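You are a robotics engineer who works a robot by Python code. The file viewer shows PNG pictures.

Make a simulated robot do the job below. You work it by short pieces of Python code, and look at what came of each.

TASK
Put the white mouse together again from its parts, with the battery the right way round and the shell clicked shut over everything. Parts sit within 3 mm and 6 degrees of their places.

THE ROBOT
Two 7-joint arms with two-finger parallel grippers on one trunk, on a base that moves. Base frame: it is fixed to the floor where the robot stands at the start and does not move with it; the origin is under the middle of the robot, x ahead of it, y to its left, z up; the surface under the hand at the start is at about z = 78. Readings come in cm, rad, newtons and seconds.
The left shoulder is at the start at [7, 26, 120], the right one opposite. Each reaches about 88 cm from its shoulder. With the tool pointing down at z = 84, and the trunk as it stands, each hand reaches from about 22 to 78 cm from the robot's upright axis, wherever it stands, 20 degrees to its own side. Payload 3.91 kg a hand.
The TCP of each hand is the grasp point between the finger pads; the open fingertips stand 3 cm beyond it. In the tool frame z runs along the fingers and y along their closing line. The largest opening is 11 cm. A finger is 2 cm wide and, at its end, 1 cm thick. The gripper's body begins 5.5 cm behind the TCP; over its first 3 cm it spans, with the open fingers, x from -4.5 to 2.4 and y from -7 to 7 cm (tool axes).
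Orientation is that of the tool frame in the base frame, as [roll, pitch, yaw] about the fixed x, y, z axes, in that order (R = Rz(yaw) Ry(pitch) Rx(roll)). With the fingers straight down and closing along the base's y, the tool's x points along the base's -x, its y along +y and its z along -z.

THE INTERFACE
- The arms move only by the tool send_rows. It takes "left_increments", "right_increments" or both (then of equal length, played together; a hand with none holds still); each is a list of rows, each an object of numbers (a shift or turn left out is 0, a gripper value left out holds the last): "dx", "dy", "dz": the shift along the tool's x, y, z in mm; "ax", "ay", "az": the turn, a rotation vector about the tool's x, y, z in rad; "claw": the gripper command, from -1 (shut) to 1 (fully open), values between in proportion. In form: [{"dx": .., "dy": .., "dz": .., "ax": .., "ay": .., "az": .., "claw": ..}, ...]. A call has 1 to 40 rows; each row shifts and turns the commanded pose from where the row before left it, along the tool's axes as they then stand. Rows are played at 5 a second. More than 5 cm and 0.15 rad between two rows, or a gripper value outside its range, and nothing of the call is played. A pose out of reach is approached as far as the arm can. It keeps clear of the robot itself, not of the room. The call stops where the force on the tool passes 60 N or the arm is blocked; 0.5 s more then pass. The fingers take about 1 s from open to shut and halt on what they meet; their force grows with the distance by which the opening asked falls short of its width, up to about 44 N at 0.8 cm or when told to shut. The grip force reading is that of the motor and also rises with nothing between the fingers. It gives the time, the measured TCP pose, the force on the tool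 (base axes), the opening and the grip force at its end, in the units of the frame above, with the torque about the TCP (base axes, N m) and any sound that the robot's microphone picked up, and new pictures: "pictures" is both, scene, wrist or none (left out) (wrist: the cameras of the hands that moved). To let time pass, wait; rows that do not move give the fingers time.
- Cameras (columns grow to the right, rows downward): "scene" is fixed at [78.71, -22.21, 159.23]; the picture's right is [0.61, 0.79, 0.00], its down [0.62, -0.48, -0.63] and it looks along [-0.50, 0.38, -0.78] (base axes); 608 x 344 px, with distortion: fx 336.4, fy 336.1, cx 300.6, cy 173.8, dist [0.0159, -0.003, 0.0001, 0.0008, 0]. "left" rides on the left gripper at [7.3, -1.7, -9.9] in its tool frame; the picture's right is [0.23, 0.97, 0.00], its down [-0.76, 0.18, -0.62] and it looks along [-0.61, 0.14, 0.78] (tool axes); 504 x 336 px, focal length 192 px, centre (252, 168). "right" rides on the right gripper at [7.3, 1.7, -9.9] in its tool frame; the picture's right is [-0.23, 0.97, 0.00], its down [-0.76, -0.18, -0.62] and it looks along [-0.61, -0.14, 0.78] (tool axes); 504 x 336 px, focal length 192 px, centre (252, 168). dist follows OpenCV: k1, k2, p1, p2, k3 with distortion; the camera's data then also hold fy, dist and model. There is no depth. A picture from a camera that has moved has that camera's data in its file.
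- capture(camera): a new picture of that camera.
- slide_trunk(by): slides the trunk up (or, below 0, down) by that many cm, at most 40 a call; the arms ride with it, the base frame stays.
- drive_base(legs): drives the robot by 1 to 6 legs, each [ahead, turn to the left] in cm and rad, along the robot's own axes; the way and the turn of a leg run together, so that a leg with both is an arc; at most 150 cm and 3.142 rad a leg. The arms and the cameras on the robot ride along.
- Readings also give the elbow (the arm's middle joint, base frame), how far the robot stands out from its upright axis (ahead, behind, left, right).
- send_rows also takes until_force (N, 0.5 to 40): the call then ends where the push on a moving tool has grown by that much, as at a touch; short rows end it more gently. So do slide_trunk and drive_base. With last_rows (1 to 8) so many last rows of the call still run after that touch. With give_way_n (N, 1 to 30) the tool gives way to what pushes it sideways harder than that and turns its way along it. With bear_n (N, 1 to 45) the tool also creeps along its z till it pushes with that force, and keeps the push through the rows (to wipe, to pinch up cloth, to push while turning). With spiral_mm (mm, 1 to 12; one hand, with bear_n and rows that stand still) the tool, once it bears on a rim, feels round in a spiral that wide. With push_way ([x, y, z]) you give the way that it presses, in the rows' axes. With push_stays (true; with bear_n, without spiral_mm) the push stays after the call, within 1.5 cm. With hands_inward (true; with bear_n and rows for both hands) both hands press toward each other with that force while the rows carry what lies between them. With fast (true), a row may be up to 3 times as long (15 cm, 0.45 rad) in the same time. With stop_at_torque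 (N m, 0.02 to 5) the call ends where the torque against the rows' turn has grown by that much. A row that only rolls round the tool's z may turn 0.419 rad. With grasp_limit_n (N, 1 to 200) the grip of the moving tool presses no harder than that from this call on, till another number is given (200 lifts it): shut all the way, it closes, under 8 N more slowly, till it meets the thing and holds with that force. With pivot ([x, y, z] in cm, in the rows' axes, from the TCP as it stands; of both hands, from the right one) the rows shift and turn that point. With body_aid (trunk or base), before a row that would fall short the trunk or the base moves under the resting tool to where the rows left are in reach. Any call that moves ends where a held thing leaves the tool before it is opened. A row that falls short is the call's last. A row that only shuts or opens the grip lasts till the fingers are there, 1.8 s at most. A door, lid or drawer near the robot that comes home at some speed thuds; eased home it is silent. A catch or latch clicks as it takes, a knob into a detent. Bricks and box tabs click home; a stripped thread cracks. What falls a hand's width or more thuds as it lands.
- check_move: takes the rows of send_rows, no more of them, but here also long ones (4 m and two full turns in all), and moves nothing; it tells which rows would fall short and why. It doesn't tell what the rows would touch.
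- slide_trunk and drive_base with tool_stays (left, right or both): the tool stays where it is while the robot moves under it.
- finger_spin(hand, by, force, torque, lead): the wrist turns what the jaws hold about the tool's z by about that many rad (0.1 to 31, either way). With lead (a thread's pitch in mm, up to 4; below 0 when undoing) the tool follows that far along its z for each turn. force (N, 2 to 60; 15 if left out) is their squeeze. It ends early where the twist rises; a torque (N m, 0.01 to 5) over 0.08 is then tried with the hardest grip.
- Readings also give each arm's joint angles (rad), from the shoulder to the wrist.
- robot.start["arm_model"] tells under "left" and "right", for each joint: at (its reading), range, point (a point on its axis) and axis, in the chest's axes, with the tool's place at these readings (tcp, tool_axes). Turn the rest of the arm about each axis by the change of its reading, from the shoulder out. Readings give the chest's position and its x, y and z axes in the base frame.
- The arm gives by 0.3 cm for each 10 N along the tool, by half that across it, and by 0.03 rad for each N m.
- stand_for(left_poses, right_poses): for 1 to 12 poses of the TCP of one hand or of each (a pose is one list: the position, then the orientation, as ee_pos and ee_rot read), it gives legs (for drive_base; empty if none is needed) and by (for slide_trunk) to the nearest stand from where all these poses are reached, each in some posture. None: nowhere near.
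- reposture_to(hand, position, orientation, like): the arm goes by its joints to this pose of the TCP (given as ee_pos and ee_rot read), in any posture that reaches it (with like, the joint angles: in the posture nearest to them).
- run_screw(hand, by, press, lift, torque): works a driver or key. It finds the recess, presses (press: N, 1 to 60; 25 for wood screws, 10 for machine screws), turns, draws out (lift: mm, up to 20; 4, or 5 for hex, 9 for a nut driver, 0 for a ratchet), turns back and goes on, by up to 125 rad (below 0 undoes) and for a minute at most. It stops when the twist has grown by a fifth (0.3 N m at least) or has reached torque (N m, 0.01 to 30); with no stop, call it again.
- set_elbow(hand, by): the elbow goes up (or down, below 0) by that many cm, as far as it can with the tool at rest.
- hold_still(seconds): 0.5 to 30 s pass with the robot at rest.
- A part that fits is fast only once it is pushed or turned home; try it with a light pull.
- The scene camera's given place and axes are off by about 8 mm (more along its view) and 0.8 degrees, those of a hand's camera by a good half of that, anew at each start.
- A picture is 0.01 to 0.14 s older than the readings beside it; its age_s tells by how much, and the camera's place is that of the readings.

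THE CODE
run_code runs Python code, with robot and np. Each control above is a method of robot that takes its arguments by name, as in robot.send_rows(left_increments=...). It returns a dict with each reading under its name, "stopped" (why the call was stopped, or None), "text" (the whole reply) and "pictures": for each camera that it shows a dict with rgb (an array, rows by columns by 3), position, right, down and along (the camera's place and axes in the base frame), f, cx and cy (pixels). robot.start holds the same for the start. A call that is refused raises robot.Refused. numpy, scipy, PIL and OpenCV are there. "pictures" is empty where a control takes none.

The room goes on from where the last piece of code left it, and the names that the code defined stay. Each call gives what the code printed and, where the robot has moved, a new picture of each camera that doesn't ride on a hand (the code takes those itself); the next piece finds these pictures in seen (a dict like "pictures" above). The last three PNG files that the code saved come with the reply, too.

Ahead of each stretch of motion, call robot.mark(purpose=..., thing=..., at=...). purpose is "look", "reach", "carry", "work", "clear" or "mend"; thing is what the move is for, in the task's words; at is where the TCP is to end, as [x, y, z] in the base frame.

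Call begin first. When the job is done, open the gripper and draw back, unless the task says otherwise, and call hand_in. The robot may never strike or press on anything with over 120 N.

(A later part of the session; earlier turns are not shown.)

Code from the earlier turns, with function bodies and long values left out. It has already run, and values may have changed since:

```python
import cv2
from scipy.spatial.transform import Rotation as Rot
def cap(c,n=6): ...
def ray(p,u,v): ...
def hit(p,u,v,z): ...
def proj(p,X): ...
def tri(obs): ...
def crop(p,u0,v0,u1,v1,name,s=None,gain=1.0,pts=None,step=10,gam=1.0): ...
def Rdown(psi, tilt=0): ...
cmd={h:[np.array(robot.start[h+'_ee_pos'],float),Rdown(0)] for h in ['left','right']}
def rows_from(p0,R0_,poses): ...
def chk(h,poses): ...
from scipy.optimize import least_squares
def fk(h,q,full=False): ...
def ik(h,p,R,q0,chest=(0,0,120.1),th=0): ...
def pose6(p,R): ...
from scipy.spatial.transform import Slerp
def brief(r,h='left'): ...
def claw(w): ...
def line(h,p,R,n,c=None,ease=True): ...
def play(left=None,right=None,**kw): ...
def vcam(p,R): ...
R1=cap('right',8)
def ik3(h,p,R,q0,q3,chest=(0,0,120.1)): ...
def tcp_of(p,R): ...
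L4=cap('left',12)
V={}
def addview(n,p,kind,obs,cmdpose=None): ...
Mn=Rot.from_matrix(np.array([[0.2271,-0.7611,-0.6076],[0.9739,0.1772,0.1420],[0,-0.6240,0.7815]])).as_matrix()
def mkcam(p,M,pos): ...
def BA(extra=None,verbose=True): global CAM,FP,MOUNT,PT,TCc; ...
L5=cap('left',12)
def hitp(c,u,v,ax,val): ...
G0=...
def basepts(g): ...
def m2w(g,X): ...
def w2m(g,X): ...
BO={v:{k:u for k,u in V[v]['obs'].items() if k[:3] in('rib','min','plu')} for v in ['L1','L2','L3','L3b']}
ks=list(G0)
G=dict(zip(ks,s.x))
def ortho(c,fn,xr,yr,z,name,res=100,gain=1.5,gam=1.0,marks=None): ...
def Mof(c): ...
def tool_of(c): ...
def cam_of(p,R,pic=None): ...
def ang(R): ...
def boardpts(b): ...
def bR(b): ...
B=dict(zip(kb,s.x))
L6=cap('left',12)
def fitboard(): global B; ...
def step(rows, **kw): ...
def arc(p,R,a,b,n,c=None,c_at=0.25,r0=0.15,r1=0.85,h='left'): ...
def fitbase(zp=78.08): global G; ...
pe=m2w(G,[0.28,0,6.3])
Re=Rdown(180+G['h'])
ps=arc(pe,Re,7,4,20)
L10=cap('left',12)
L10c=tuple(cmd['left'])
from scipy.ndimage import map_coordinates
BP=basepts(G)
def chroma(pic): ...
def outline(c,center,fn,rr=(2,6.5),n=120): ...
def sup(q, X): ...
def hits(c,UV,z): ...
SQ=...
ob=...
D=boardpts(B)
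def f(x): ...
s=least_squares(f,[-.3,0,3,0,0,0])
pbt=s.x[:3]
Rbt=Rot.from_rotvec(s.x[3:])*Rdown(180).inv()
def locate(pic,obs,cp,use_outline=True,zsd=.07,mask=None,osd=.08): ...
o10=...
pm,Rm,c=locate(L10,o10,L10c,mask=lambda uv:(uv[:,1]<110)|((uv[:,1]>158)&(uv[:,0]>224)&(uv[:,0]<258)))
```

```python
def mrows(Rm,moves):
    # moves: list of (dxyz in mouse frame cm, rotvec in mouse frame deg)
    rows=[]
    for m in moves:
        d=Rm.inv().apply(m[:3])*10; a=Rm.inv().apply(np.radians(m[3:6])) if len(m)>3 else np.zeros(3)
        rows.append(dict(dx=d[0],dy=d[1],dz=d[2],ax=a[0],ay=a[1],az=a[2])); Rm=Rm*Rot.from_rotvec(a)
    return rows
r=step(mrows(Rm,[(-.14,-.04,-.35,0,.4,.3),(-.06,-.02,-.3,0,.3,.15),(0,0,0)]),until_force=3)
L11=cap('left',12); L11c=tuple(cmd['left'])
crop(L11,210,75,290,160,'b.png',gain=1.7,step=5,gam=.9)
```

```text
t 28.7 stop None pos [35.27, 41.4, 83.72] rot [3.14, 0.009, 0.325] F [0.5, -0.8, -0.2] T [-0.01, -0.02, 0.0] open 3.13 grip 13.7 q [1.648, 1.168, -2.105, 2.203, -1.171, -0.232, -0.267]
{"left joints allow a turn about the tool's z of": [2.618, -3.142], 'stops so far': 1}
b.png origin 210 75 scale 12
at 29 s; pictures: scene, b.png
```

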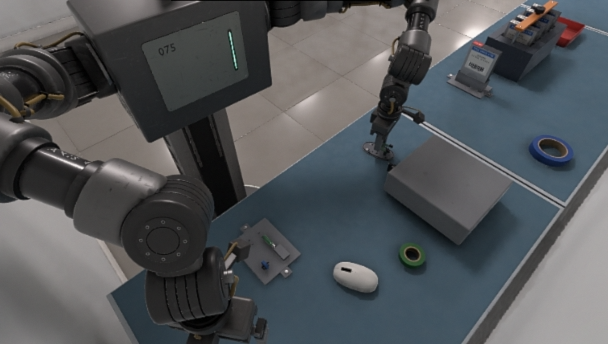

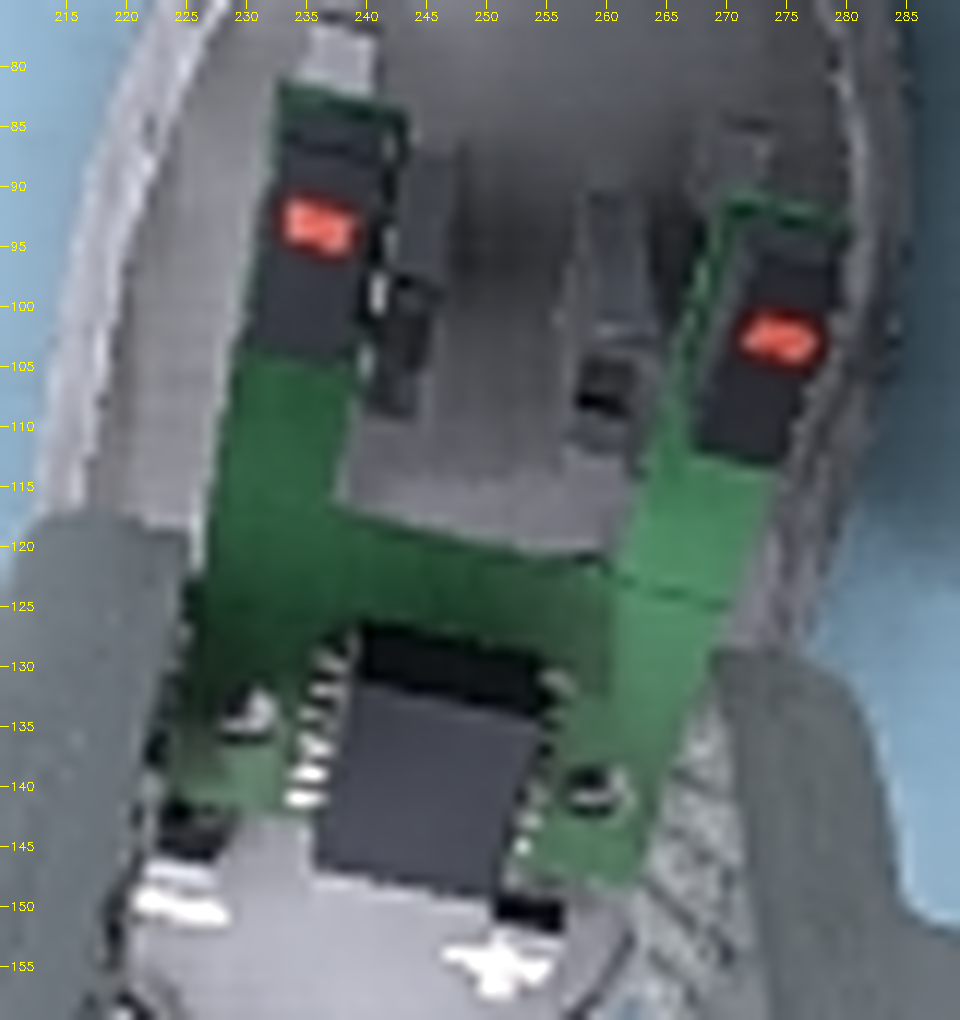

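```python
mk1=lambda uv:(uv[:,1]<110)|((uv[:,1]>160)&(uv[:,0]>224)&(uv[:,0]<258))
pm,Rm,c=locate(L11,dict(rib4=(253.6,150.5),minus=(224.6,150),plus=(251,154.9),rtoL=(239.8,108.5),rtiL=(244.1,109.4),rtiR=(256.6,111.9),rtoR=(261.3,113),rfL=(238.5,76.2),rfR=(271.2,84.4)),L11c,mask=mk1)
print('board in mouse',pm+Rm.apply(pbt),(Rm*Rbt).as_euler('ZYX',degrees=True))
```

```text
outline res [-0.01 -0.    0.01  0.   -0.    0.01 -0.   -0.01  0.   -0.01 -0.3  -0.24 -0.28 -0.3  -0.24  0.01  0.04  0.    0.    0.02  0.01  0.05  0.02  0.03
 -0.01]
pts only [ 0.2  -0.    5.63] -179.47 | all [0.2  0.   5.63] [-179.46   -0.47    0.24] corr [0.01 0.09 0.01] [-0.59  1.16  1.15] n 75 res [-0.  -0.   0.2 -0.   0.2  0.2 -0.1 -0.5  0.4 -0.3 -0.  -0.  -0.  -0.1 -0.5 -0.   0.5  0.6]
board in mouse [-0.05 -0.01  2.64] [-0.11 -1.   -0.35]
at 29 s; pictures: none, as the robot has not moved
```

```python
r=step(mrows(Rm,[(.02,.01,-.3),(.02,0,-.4),(0,0,-.4),(0,0,-.35),(0,0,0)]),until_force=2.5)
L12=cap('left',12); L12c=tuple(cmd['left'])
crop(L12,210,80,290,170,'b.png',gain=1.7,step=5,gam=.9)
mk1=lambda uv:(uv[:,1]<110)|((uv[:,1]>166)&(uv[:,0]>224)&(uv[:,0]<258))
pm,Rm,c=locate(L12,{},L12c,mask=mk1)
print('board in mouse',pm+Rm.apply(pbt),(Rm*Rbt).as_euler('ZYX',degrees=True))
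print({k:proj(c,m2w(G,BP[k]))[0] for k in ['minus','plus','rib3','rib4','rtoL','rtiL','rtiR','rtoR']})
```

```text
t 30.1 stop None pos [35.41, 41.47, 82.3] rot [-3.142, 0.009, 0.323] F [0.4, -0.7, 0.5] T [-0.01, 0.02, 0.01] open 3.13 grip 13.3 q [1.628, 1.15, -2.142, 2.175, -1.122, -0.257, -0.291]
{"left joints allow a turn about the tool's z of": [2.618, -3.316], 'stops so far': 1}
b.png origin 210 80 scale 12
outline res [-0.02 -0.04  0.   -0.   -0.    0.    0.01  0.01  0.02  0.04 -0.14 -0.2  -0.2  -0.2   0.05  0.    0.01 -0.02 -0.    0.01 -0.01 -0.01 -0.02]
pts only [ 0.24 -0.01  4.22] -179.53 | all [0.26 0.06 4.27] [179.62  -0.58   0.11] corr [-0.    0.08  0.05] [ -0.13   0.55 -14.84] n 67 res []
board in mouse [0.   0.06 1.29] [-1.04 -0.89 -0.22]
{'minus': array([224.53, 159.06]), 'plus': array([252.48, 163.94]), 'rib3': array([224.59, 153.94]), 'rib4': array([254.92, 159.35]), 'rtoL': array([239.08, 117.2 ]), 'rtiL': array([244.3 , 118.28]), 'rtiR': array([257.37, 120.98]), 'rtoR': array([262.46, 122.03])}
at 30 s; pictures: scene, b.png
```

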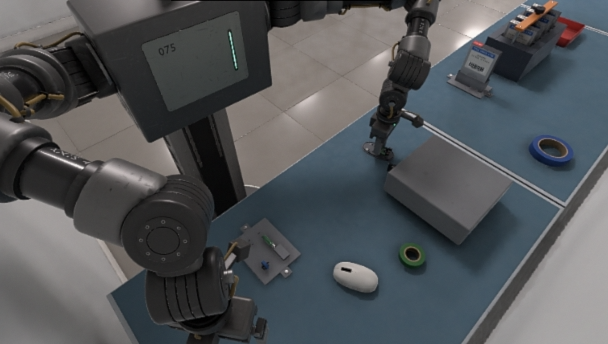

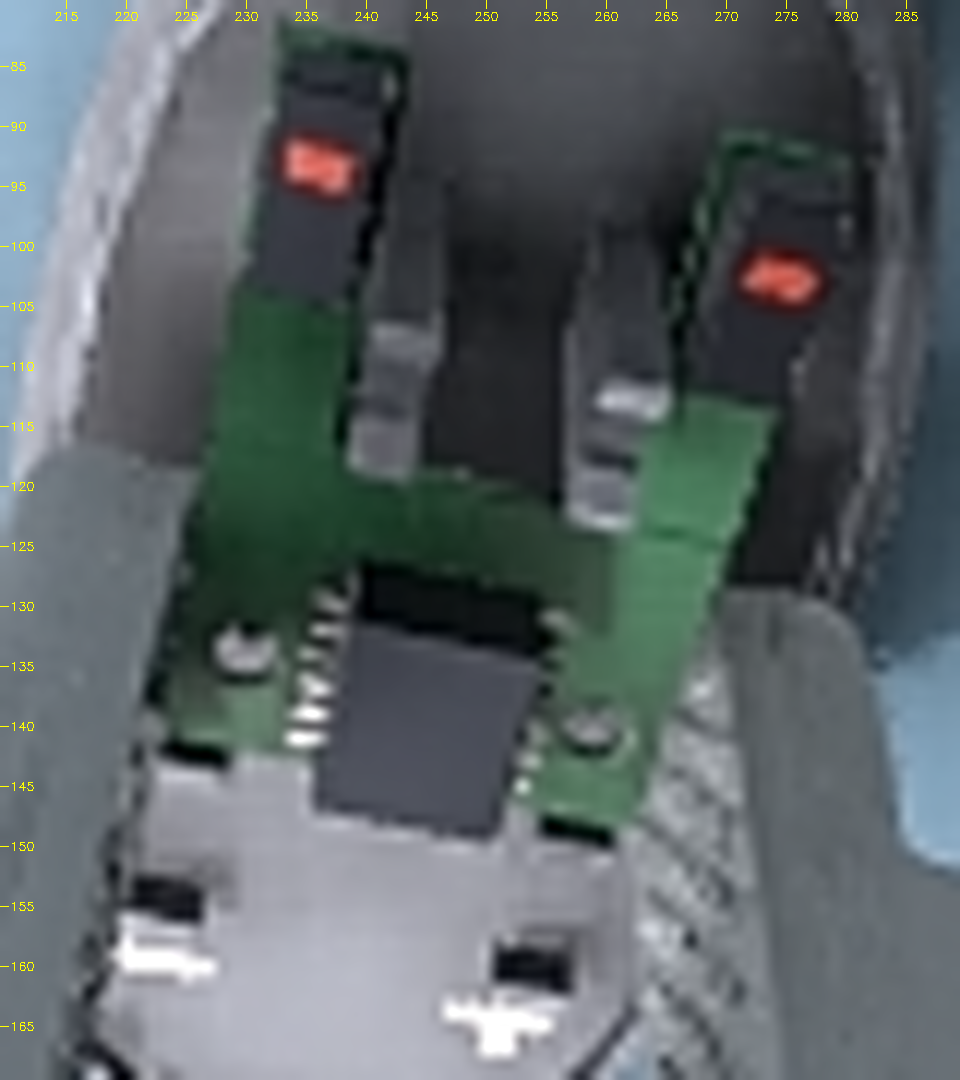

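```python
pm,Rm,c=locate(L12,dict(rib3=(223.5,154.3),rib4=(253.9,160),minus=(223.3,159.5),plus=(251.1,164.6),rtoL=(238.4,118.7),rtiL=(243.7,119.6),rtiR=(257,122.7),rtoR=(262.3,123.7),ftoL=(240.7,106.3),ftoR=(265.4,111.8)),L12c,mask=lambda uv:uv[:,1]<110)
print('board in mouse',pm+Rm.apply(pbt),(Rm*Rbt).as_euler('ZYX',degrees=True))
```

```text
outline res [ 0.01  0.    0.04  0.01  0.02  0.01  0.   -0.01 -0.02 -0.   -0.01 -0.01  0.01  0.03  0.02  0.03  0.01]
pts only [0.32 0.02 4.21] -179.52 | all [0.29 0.02 4.15] [-179.52   -0.67    0.12] corr [ 0.04  0.04 -0.07] [-0.65  1.97  0.05] n 49 res [-0.1  0.2 -0.1  0.3 -0.   0.1  0.2  0.2  0.2 -0.6  0.1 -0.3 -0.  -0.5 -0.2 -0.4  0.3  0.2 -0.1  0.3]
board in mouse [0.03 0.01 1.17] [-0.18 -0.8  -0.22]
at 30 s; pictures: none, as the robot has not moved
```

```python
r=step(mrows(Rm,[(-.02,-.01,-.18)]+[(0,0,-.15)]*6+[(0,0,0)]),until_force=4)
L13=cap('left',12); L13c=tuple(cmd['left']); print(tcp_of(L13,cmd['left'][1]))
crop(L13,205,80,295,175,'b.png',gain=1.9,step=5,gam=.8)
```

```text
t 32.0 stop stopped in row 7 (left hand): the force on the tool changed by as much as was asked; the commanded pose now lies on the row's line, as far along as the tool got pos [35.43, 41.43, 81.65] rot [3.14, 0.009, 0.325] F [-0.2, 0.4, 0.8] T [0.01, 0.02, 0.01] open 3.13 grip 13.1 q [1.607, 1.147, -2.14, 2.164, -1.107, -0.269, -0.3]
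{"left joints allow a turn about the tool's z of": [2.618, -3.316], 'stops so far': 1, 'stopped in row 7 (left hand)': "the force on the tool changed by as much as was asked; the commanded pose now lies on the row's line, as far along as the tool got"}
[35.49 41.3  81.65]
b.png origin 205 80 scale 11
at 32 s; pictures: scene, b.png
```

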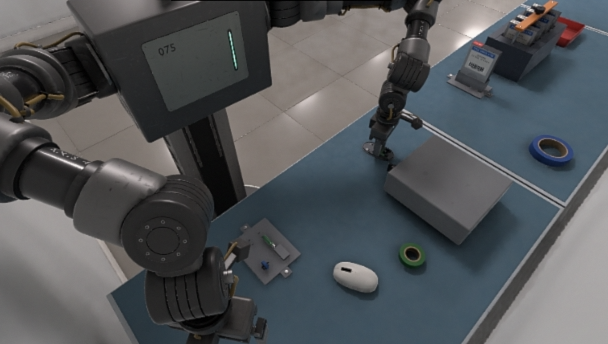

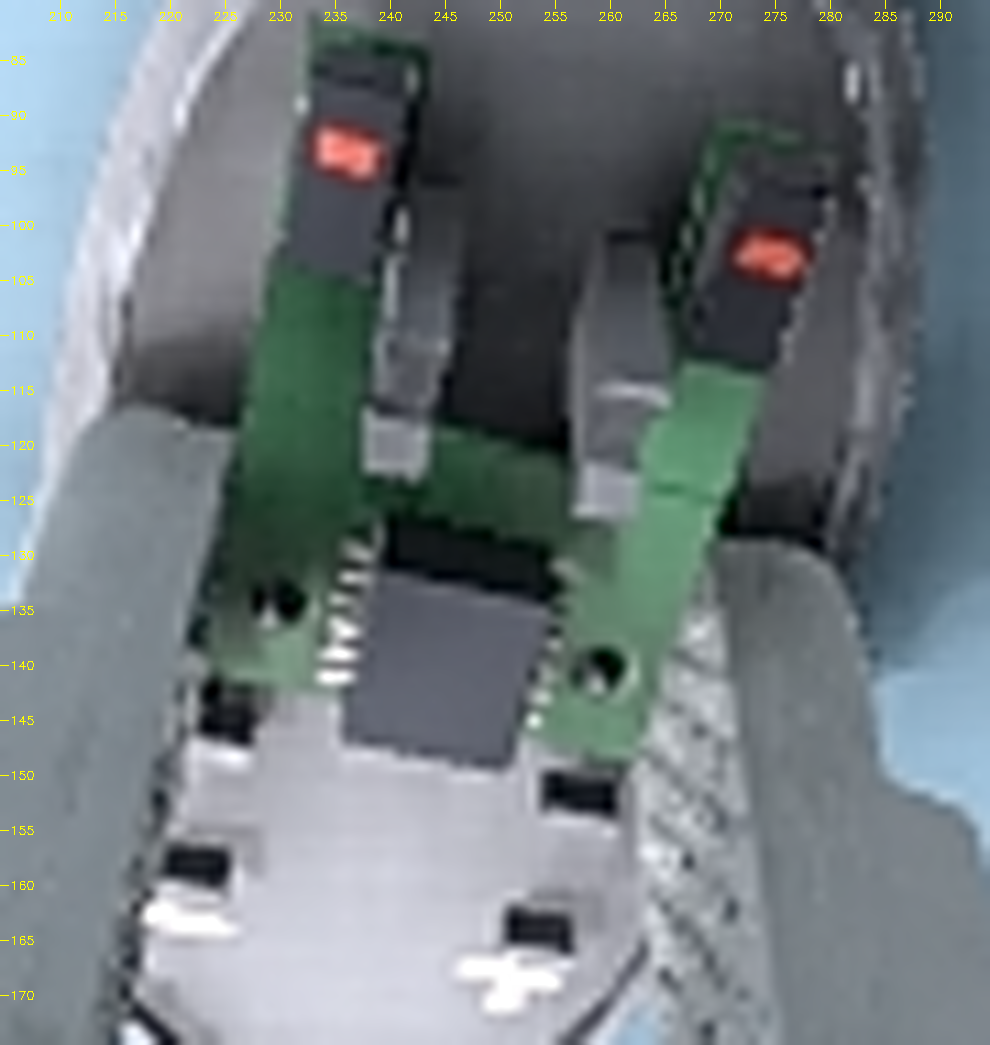

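```python
robot.mark(purpose='clear',thing='circuit board',at=[35.45,41.4,83.2])
r=step([dict(claw=claw(3.9),dz=-0.3),dict(dz=0),dict(dz=0)])
L14=cap('left',12); L14c=tuple(cmd['left'])
crop(L14,205,80,295,175,'b.png',gain=1.9,step=5,gam=.8)
def red(pic,u,v):
    a=pic['f32'][int(v)-6:int(v)+7,int(u)-6:int(u)+7]; w=np.clip(a[...,0]-a[...,1]-15,0,None); Y,X=np.mgrid[int(v)-6:int(v)+7,int(u)-6:int(u)+7]; return np.array([(w*X).sum(),(w*Y).sum()])/w.sum()
for p_ in (L12,L13,L14): print(red(p_,236,93),red(p_,274,102))
print(proj(TCc,Rbt.apply([D['sw2'],D['sw1']])+pbt+[0,0,.2])-proj(TCc,Rbt.apply([D['sw2'],D['sw1']])+pbt))
```

```text
t 32.9 stop None pos [35.42, 41.46, 81.64] rot [3.14, 0.009, 0.325] F [-0.2, -0.2, 0.6] T [0.0, -0.03, 0.0] open 3.93 grip 0.1 q [1.607, 1.148, -2.14, 2.164, -1.107, -0.269, -0.302]
{'left_mean force': [0.3, -0.5, 0.33], 'right_mean force': [-0.07, -0.58, 0.09], "left joints allow a turn about the tool's z of": [2.618, -3.316], 'stops so far': 1}
b.png origin 205 80 scale 11
[236.04  93.35] [274.61 102.75]
[236.04  93.34] [274.63 102.76]
[236.6   91.46] [274.3  100.93]
[[ 0.21 -1.03]
 [-0.28 -1.12]]
at 33 s; pictures: scene, b.png
```

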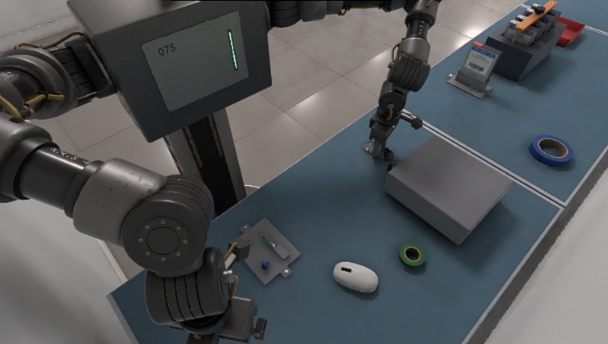

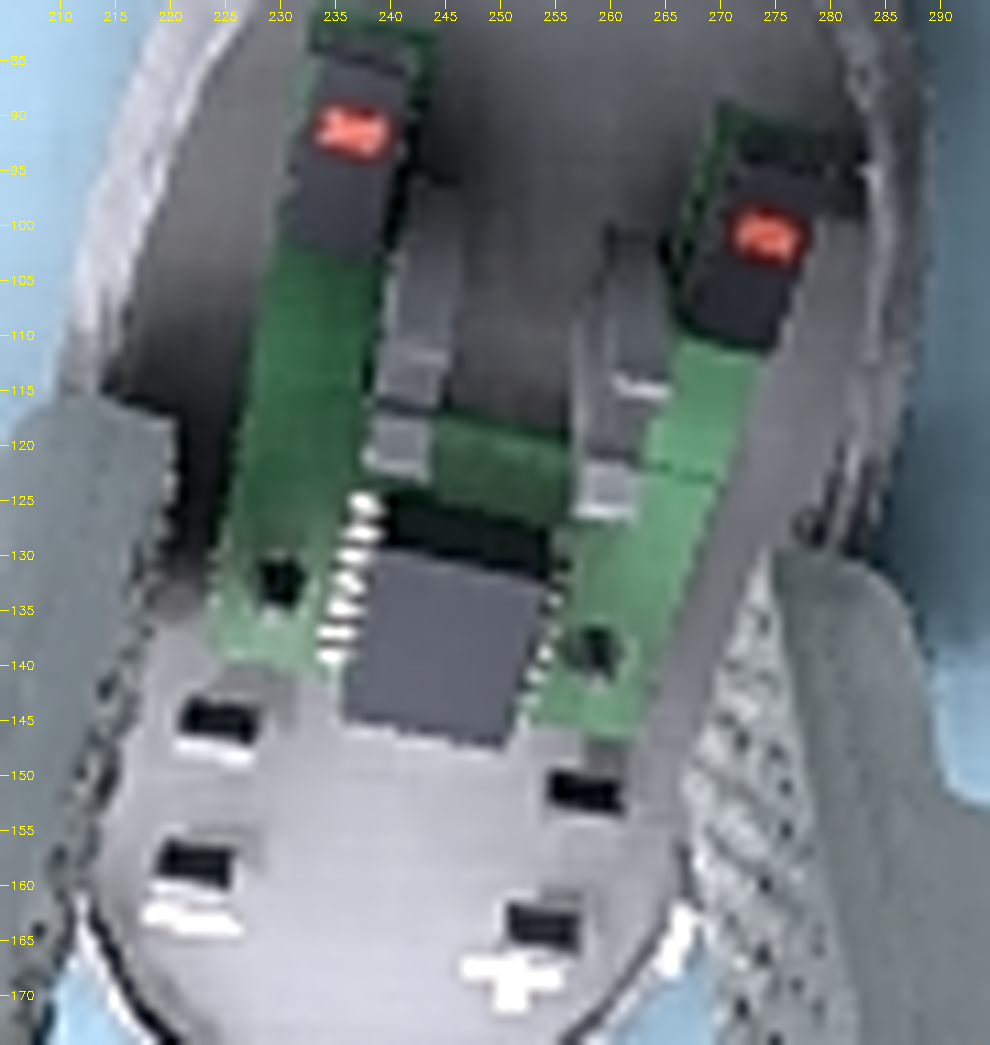

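```python
from scipy.spatial import ConvexHull
def contour(pic,score,box,thr):
    u0,v0,u1,v1=box; a=cv2.resize(score[v0:v1,u0:u1].astype(np.float32),None,fx=8,fy=8,interpolation=cv2.INTER_LINEAR)
    cs,_=cv2.findContours((a>thr).astype(np.uint8),cv2.RETR_EXTERNAL,cv2.CHAIN_APPROX_NONE); c=max(cs,key=cv2.contourArea)[::8,0]
    return (c+.5)/8-.5+[u0,v0]
def hulld(pts,uv):
    e=ConvexHull(pts).equations; return (uv@e[:,:2].T+e[:,2]).max(1)
th=np.linspace(0,2*np.pi,48,endpoint=False)
def wheelpts(r,w,b=.08):
    return np.vstack([np.c_[rr*np.cos(th),np.full(48,s*ww),rr*np.sin(th)] for s in(1,-1) for rr,ww in((r,w-b),(r-b,w))])
blue=lambda p:p['f32'][...,2]-p['f32'][...,0]
WC={'L4':contour(L4,blue(L4),(350,72,396,118),32),'L5':contour(L5,blue(L5),(260,8,305,68),36),'L6':contour(L6,blue(L6),(268,0,325,72),36),'R1':contour(R1,blue(R1),(316,72,342,96),32)}
def f(x):
    X=Rot.from_euler('z',x[3],degrees=True).apply(wheelpts(x[4],x[5]))+x[:3]
    return np.concatenate([hulld(proj(CAM[v],X),WC[v]) for v in WC])
s=least_squares(f,[45.5,-9.4,79.45,5,1.2,.37],loss='cauchy',f_scale=.4); W=s.x; print(W,np.median(abs(s.fun)))
print('plate heading',np.degrees(np.arctan2(*(PT['c3']+PT['c4']-PT['c1']-PT['c2'])[[1,0]])))
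print('axle ends',tri([(CAM['L5'],264.5,33.6),(CAM['L6'],273.5,29)]),[hit(CAM[v],*uv,W[2]) for v,uv in [('L5',(264.5,33.6)),('L5',(297.6,44.7)),('L6',(273.5,29)),('L6',(316,44.2))]])
crop(L4,350,75,396,116,'a.png',gain=2.4,step=5,gam=.8,pts=proj(CAM['L4'],[W[:3]+Rot.from_euler('z',4.8,degrees=True).apply([sx*.4,y,z]) for sx in(1,-1) for y in(.45,.8) for z in(0,.5)]))
crop(L6,265,0,325,70,'b.png',gain=2.2,step=5,gam=.8)
crop(L6,165,35,215,135,'c.png',gain=1.8,step=5,gam=.8)
```

```text
[45.44 -9.37 79.5   4.47  1.13  0.32] 0.2870052544211035
plate heading 4.77866361484378
axle ends (array([45.33, -8.25, 79.53]), [array([ 0.2, -0. ]), array([-0.3,  0. ])]) [array([45.33, -8.24, 79.5 ]), array([ 45.54, -10.47,  79.5 ]), array([45.33, -8.26, 79.5 ]), array([ 45.56, -10.49,  79.5 ])]
a.png origin 350 75 scale 26
b.png origin 265 0 scale 15
c.png origin 165 35 scale 11
at 33 s; pictures: a.png, b.png, c.png
```

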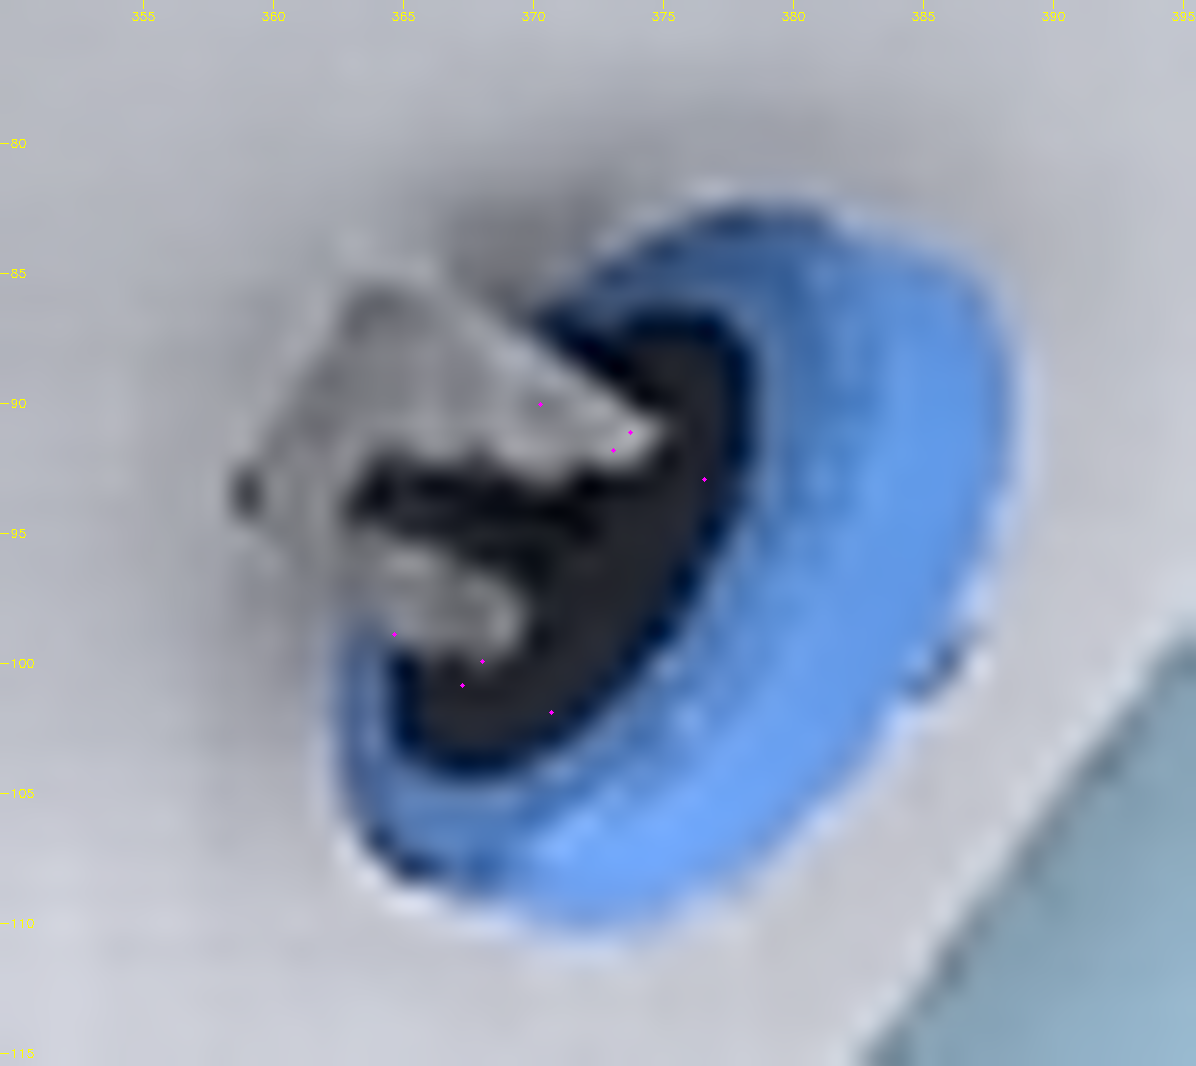

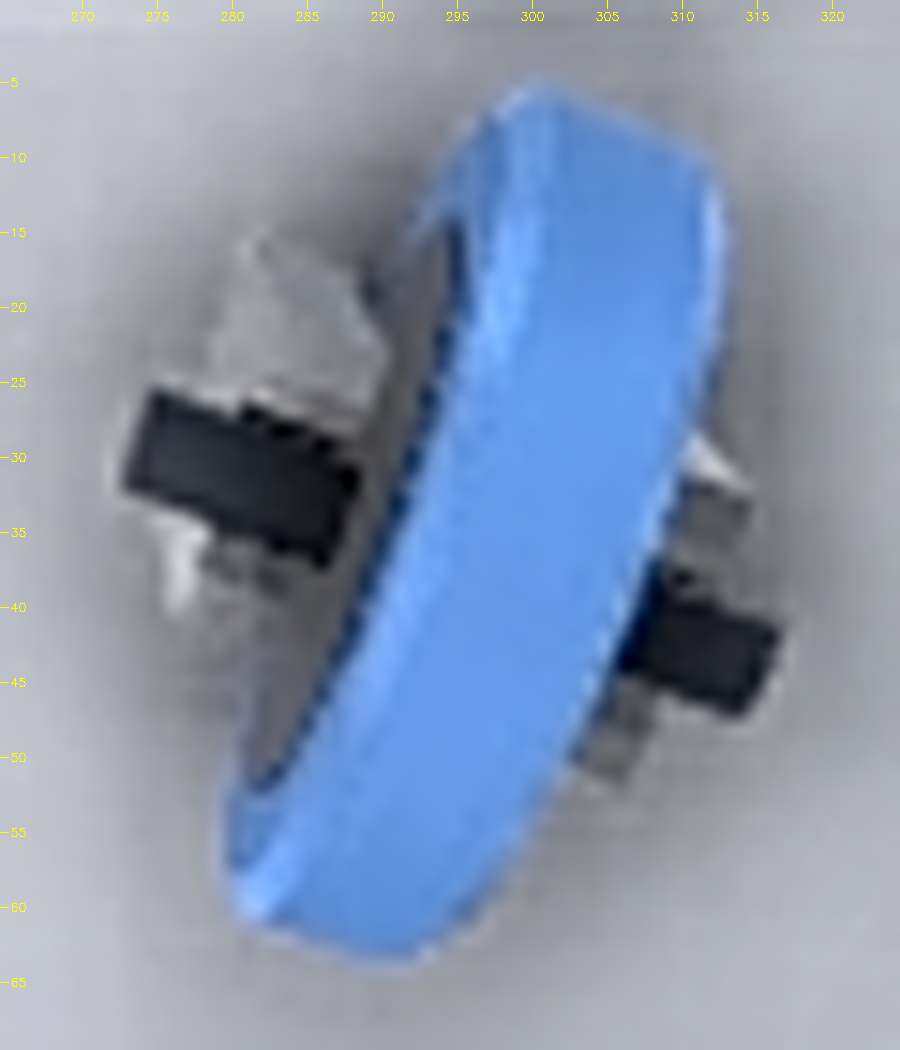

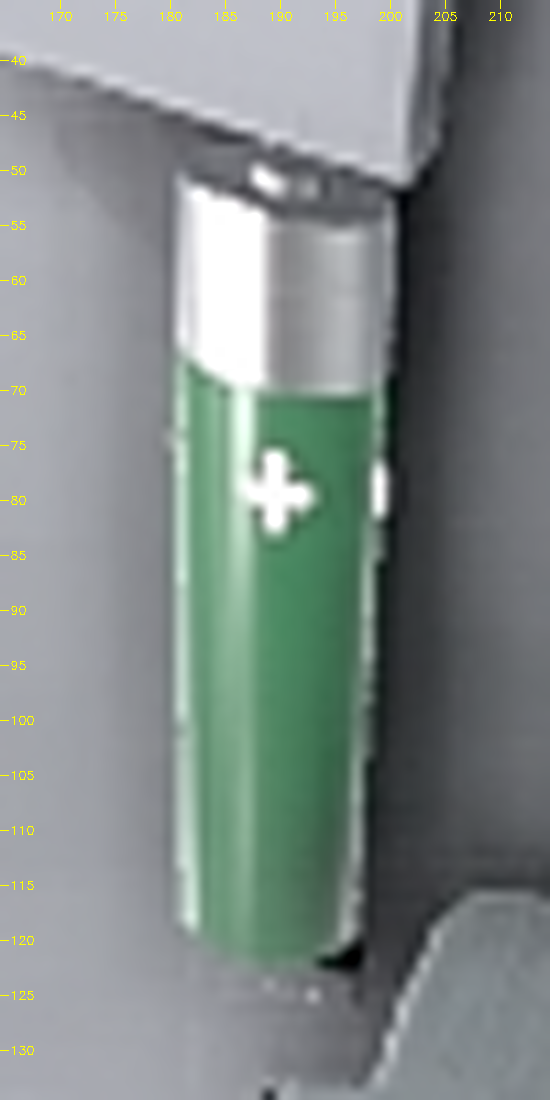

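```python
pw=np.array([45.35,-9.3,83.65]); Rw=Rdown(184.8)
robot.mark(purpose='reach',thing='scroll wheel',at=[45.4,-9.4,83.35])
ps=arc(pw,Rw,7,5,20,c=claw(2.4),c_at=.25)
t=robot.check_move(left_increments=rows_from(*cmd['left'],ps))['text']; print(t)
if 'every row' in t:
    r=play(ps+[(pw,Rw)])
    L15=cap('left',12); L15c=tuple(cmd['left']); print(tcp_of(L15,cmd['left'][1]))
    crop(L15,205,95,290,165,'a.png',gain=2.2,step=5,gam=.8)
    crop(L15,100,20,340,210,'b.png',gain=1.8,step=10)
```

```text
every row is in reach
t 37.4 stop None pos [45.29, -9.51, 83.61] rot [3.141, 0.0, 0.082] F [-0.2, -0.7, -0.1] T [-0.03, -0.01, -0.01] open 2.43 grip 0.1 q [1.56, -0.29, -1.955, 1.335, -1.197, 0.077, 0.155]
{"left joints allow a turn about the tool's z of": [3.316, -2.967], 'stops so far': 1}
[45.43 -9.48 83.47]
a.png origin 205 95 scale 15
b.png origin 100 20 scale 5
at 37 s; pictures: scene, a.png, b.png
```

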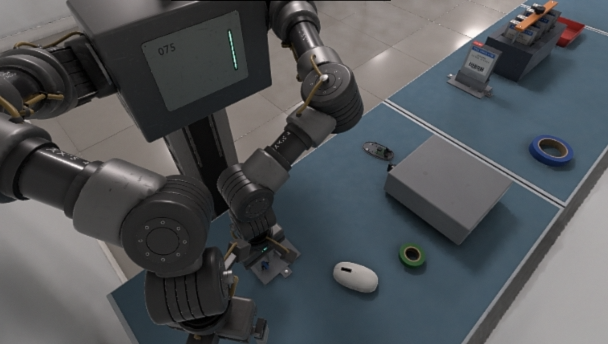

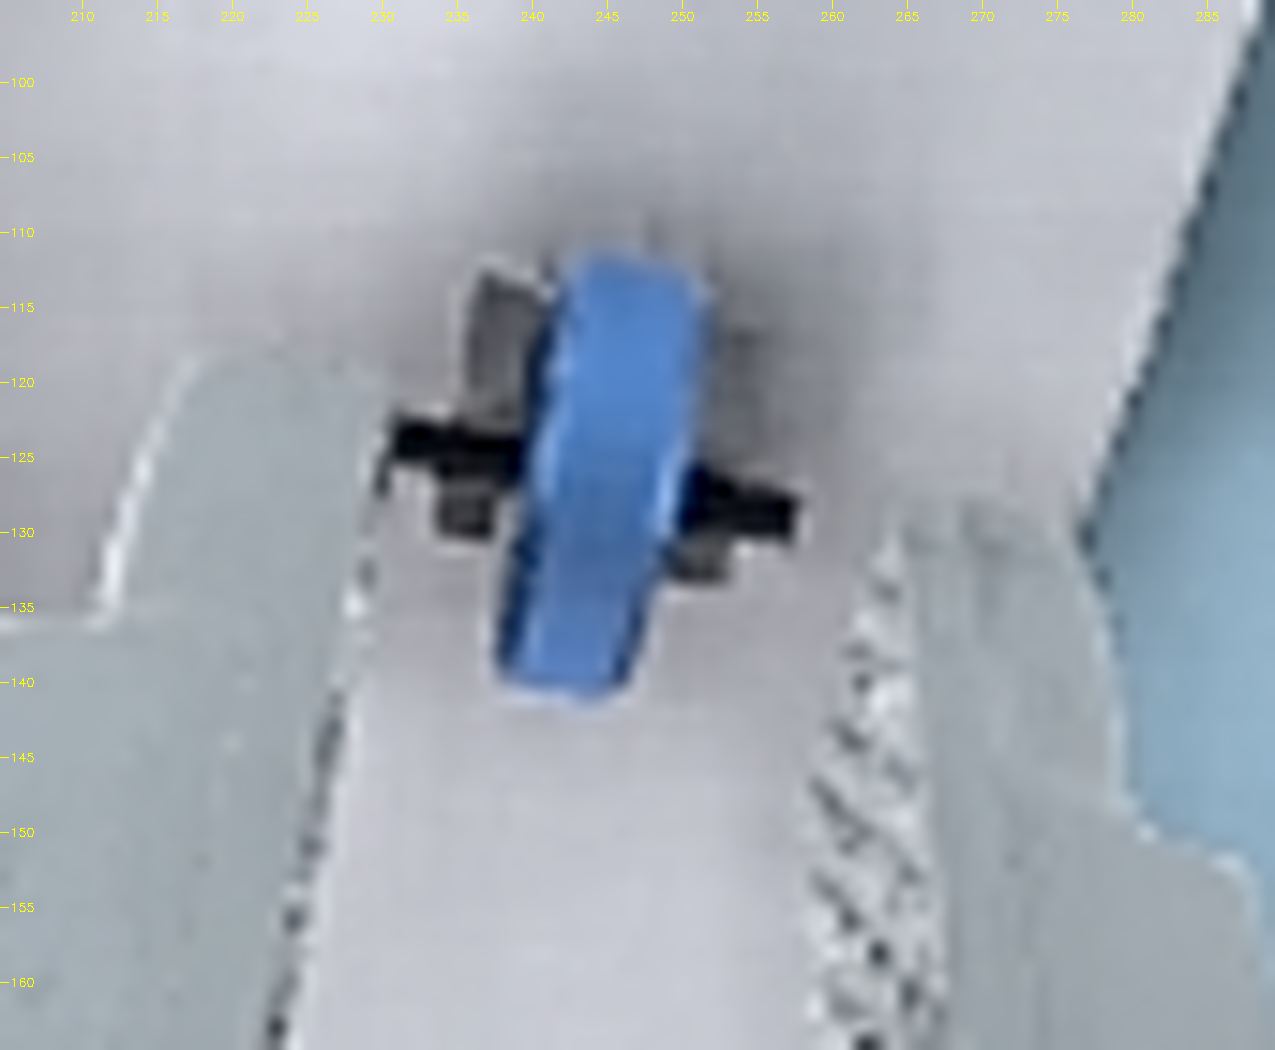

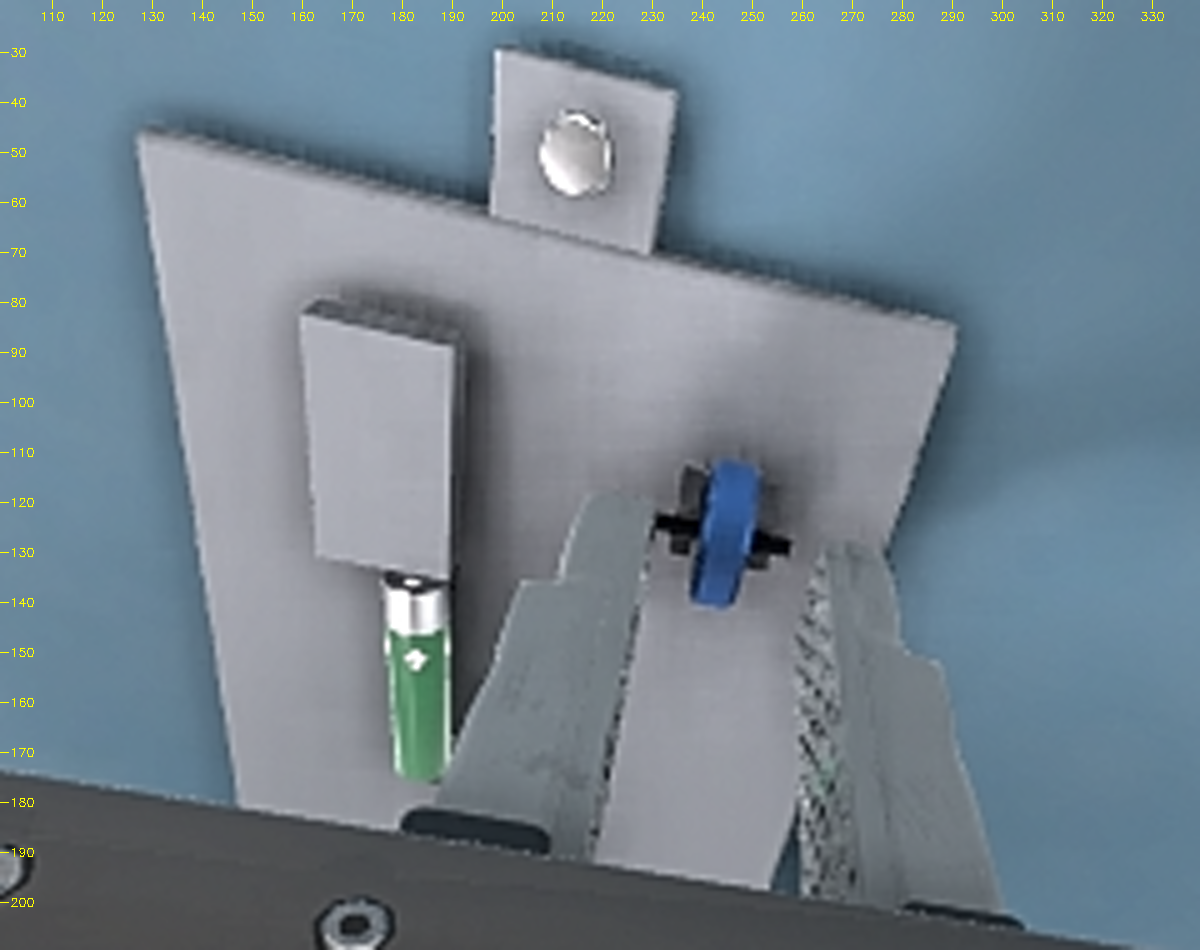

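```python
addview('L15',L15,'L',dict(c3=(127,46.8),c4=(290.8,86.7),bolt2=(214.6,50.6),blk3=(159.7,82.6),blk4=(190,89.2),blk2=(162.7,130.7),blk1=(189.2,135.2),axL=(230.4,123.8),axR=(257.6,129.2),bplus=(182.7,151.3),tfL=(233.4,130),tfR=(252.9,133.6)),L15c)
V['L5']['obs'].update(axL=(264.5,33.6),axR=(297.6,44.7)); V['L6']['obs'].update(axL=(273.5,29),axR=(315.5,44.5),tfR=(306,52)); V['L4']['obs'].update(tfL=(367.3,100.2))
BA(verbose=False)
pt,Rt=tool_of(CAM['L15']); print(pt,ang(Rt),PT['c1'])
for k in ['axL','axR','tfL','tfR']: print(k,PT[k],Rt.inv().apply(PT[k]-pt))
p6,R6=tool_of(CAM['L6']); print('tip len',(p6[2]-PT['c1'][2]-0.11)/np.cos(.115))
```

```text
cost 77.22431102785163 cam in tool [  7.18  -1.09 -10.01] rot deg [-0.33 -0.23  0.12] sd [0.03 0.07 0.09] [0.14 0.11 0.1 ] fp [-0.05 -0.04]
[45.42 -9.48 83.6 ] [-175.25    0.09   -0.  ] [ 34.3  -13.22  78.06]
axL [45.33 -8.23 79.34] [ 0.01 -1.26  4.25]
axR [ 45.54 -10.47  79.35] [0.03 0.99 4.25]
tfL [45.05 -8.59 79.78] [-0.3  -0.92  3.82]
tfR [ 45.09 -10.2   79.42] [-0.4   0.69  4.17]
tip len 3.3671858981043226
at 37 s; pictures: none, as the robot has not moved
```

```python
r=step([dict(dy=-1.0,dz=1.6),dict(dy=-.3,dz=.9),dict(claw=-1),dict(dz=0),dict(dz=0)],grasp_limit_n=16)
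L16=cap('left',12); L16c=tuple(cmd['left']); print(tcp_of(L16,cmd['left'][1]))
crop(L16,215,100,280,155,'a.png',gain=2.2,step=5,gam=.8)
```

```text
t 39.8 stop None pos [45.26, -9.2, 83.28] rot [-3.139, -0.001, 0.085] F [-0.1, 0.3, -0.3] T [0.0, -0.02, 0.04] open 0.64 grip 24.4 q [1.555, -0.288, -1.958, 1.337, -1.196, 0.073, 0.154]
{'left_mean force': [-0.29, -0.31, 0.28], 'right_mean force': [0.19, -0.26, -0.39], "left joints allow a turn about the tool's z of": [3.316, -2.967], 'stops so far': 1}
[45.34 -9.32 83.26]
a.png origin 215 100 scale 20
at 40 s; pictures: scene, a.png
```

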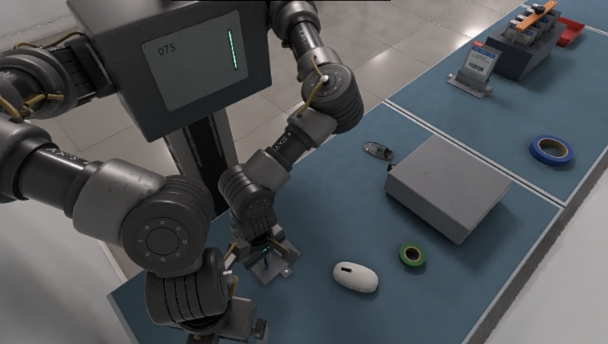

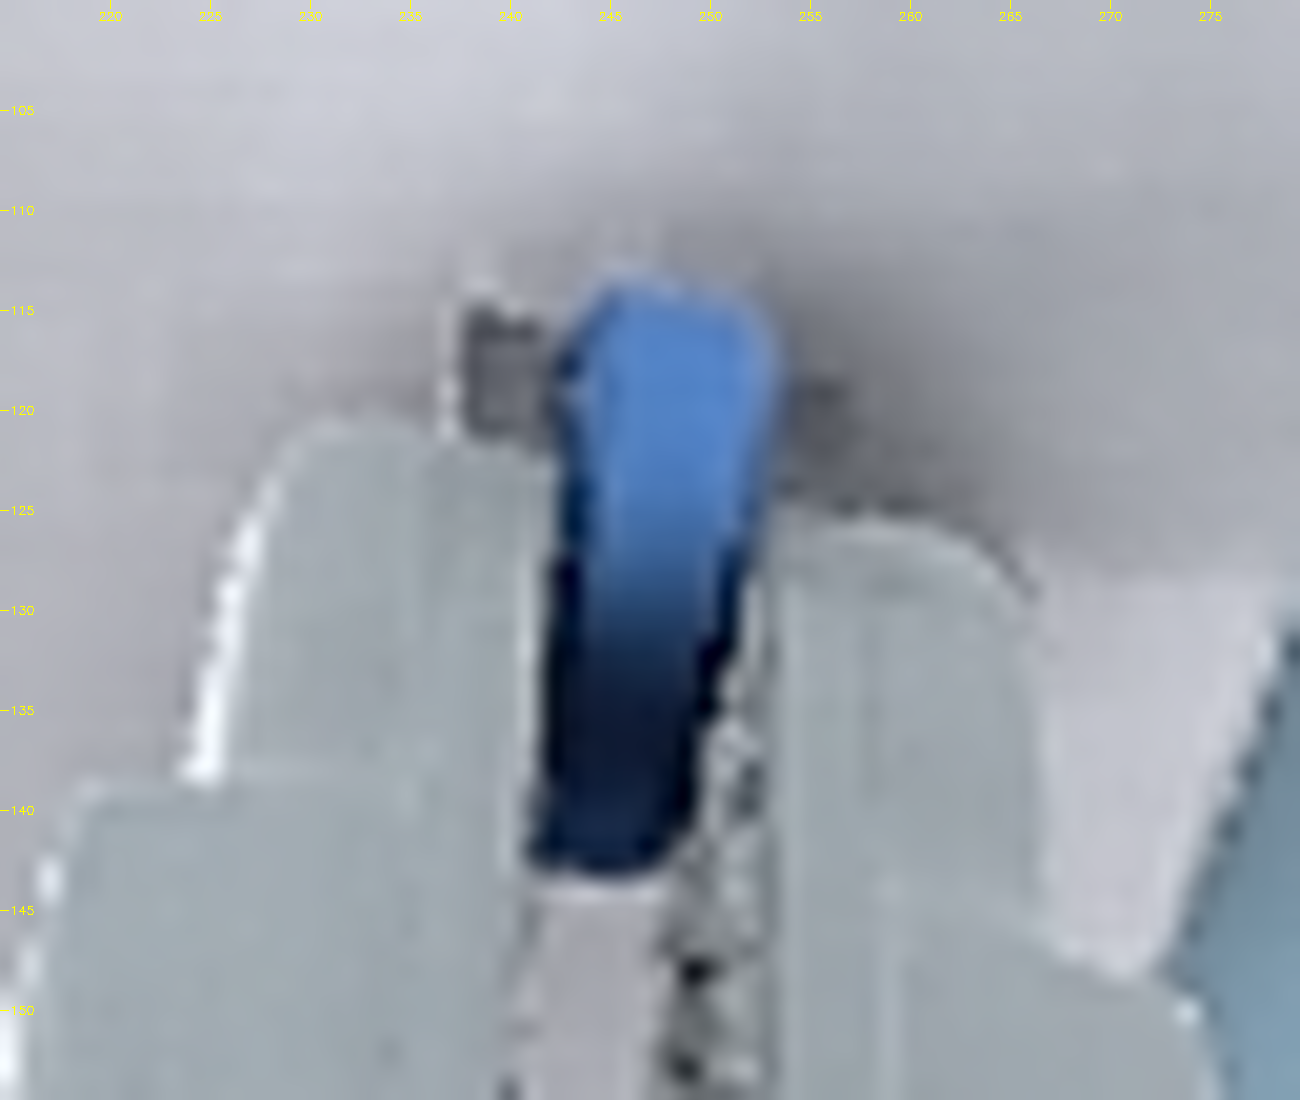

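```python
from math import comb
def arc(p,R,a,b,n,c=None,c_at=0.25,r0=0.2,r1=0.85,pre=0,post=0,h='left'):
    p0,R0_=cmd[h]; p=np.array(p,float); sl=Slerp([0,1],Rot.concatenate([R0_,R])); up=np.array([0,0,1.])
    A=p0+up*pre; Z=p+up*post; C=[A,A+up*a*.7,A+up*a,Z+up*b,Z+up*b*.7,Z]
    t=np.linspace(0,1,400); Pp=np.vstack([p0,sum(comb(5,i)*((1-t)**(5-i)*t**i)[:,None]*C[i] for i in range(6)),p])
    Ls=np.r_[0,np.cumsum(np.linalg.norm(np.diff(Pp,axis=0),axis=1)+1e-9)]; out=[]
    for i in range(1,n+1):
        s=i/n; e=0.05*s+0.5*(3*s*s-2*s**3)+0.45*(10*s**3-15*s**4+6*s**5); q=np.array([np.interp(e*Ls[-1],Ls,Pp[:,k]) for k in range(3)])
        w=float(np.clip((s-r0)/(r1-r0),0,1)); w=min(1,0.7*w+0.3*(3*w*w-2*w**3))
        out.append((q,sl(w),c if s>=c_at else None))
    return out
fitbase(); BP.update(basepts(G))
for n,uv in (('rfL',(233.5,60.3)),('rfR',(263.8,71.4))): BP[n]=w2m(G,hit(CAM['L2'],*uv,G['z']+.09))
pe=m2w(G,[2.3,-0.05,7.75]); Re=Rdown(180+G['h'])
robot.mark(purpose='carry',thing='scroll wheel',at=[float(x) for x in m2w(G,[2.37,0,5.9])])
ps=arc(pe,Re,3,3,22,pre=2.5,post=.5); print([np.round(x[0],1).tolist() for x in ps])
r=play(ps+[(pe,Re)])
L17=cap('left',12); L17c=tuple(cmd['left']); print(pe,tcp_of(L17,cmd['left'][1]))
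crop(L17,190,60,300,185,'a.png',gain=1.6,step=5,gam=.9)
crop(L17,220,90,285,150,'b.png',gain=1.8,step=5,gam=.85)
```

```text
18.30803233619114 {'x': 35.304, 'y': 41.358, 'z': 78.12, 'h': 18.099, 'py': 1.147, 'hs': 0.178, 'hp': 0.886, 'ff': 2.808, 'fr': 2.006, 'fi': 0.446, 'fo': 0.798, 'fh': 2.286, 'r1': -1.348, 'r2': -2.686, 'ry': 1.39, 'mx': -3.41, 'my': 1.324, 'sx': 3.167, 'sy': 1.305}
[[45.3, -9.2, 83.7], [45.3, -9.2, 84.5], [45.3, -9.2, 85.7], [45.2, -8.3, 87.1], [44.9, -6.1, 87.6], [44.4, -3.3, 87.9], [44.0, -0.2, 88.2], [43.4, 3.4, 88.3], [42.8, 7.2, 88.5], [42.2, 11.3, 88.6], [41.6, 15.4, 88.7], [40.9, 19.6, 88.7], [40.3, 23.6, 88.7], [39.7, 27.5, 88.6], [39.2, 31.0, 88.5], [38.7, 34.2, 88.4], [38.3, 36.9, 88.2], [37.9, 39.2, 88.0], [37.7, 40.9, 87.6], [37.5, 41.9, 86.9], [37.5, 42.0, 86.2], [37.5, 42.0, 85.9]]
t 44.6 stop None pos [37.5, 42.04, 85.83] rot [-3.141, 0.004, 0.316] F [-0.8, 0.5, -0.6] T [0.01, -0.01, 0.0] open 0.64 grip 24.0 q [1.759, 1.145, -2.159, 2.164, -1.178, -0.161, -0.291]
{"left joints allow a turn about the tool's z of": [2.618, -3.316], 'stops so far': 1}
[37.51 42.03 85.87] [37.69 41.97 85.83]
a.png origin 190 60 scale 8
b.png origin 220 90 scale 18
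at 45 s; pictures: scene, a.png, b.png
```

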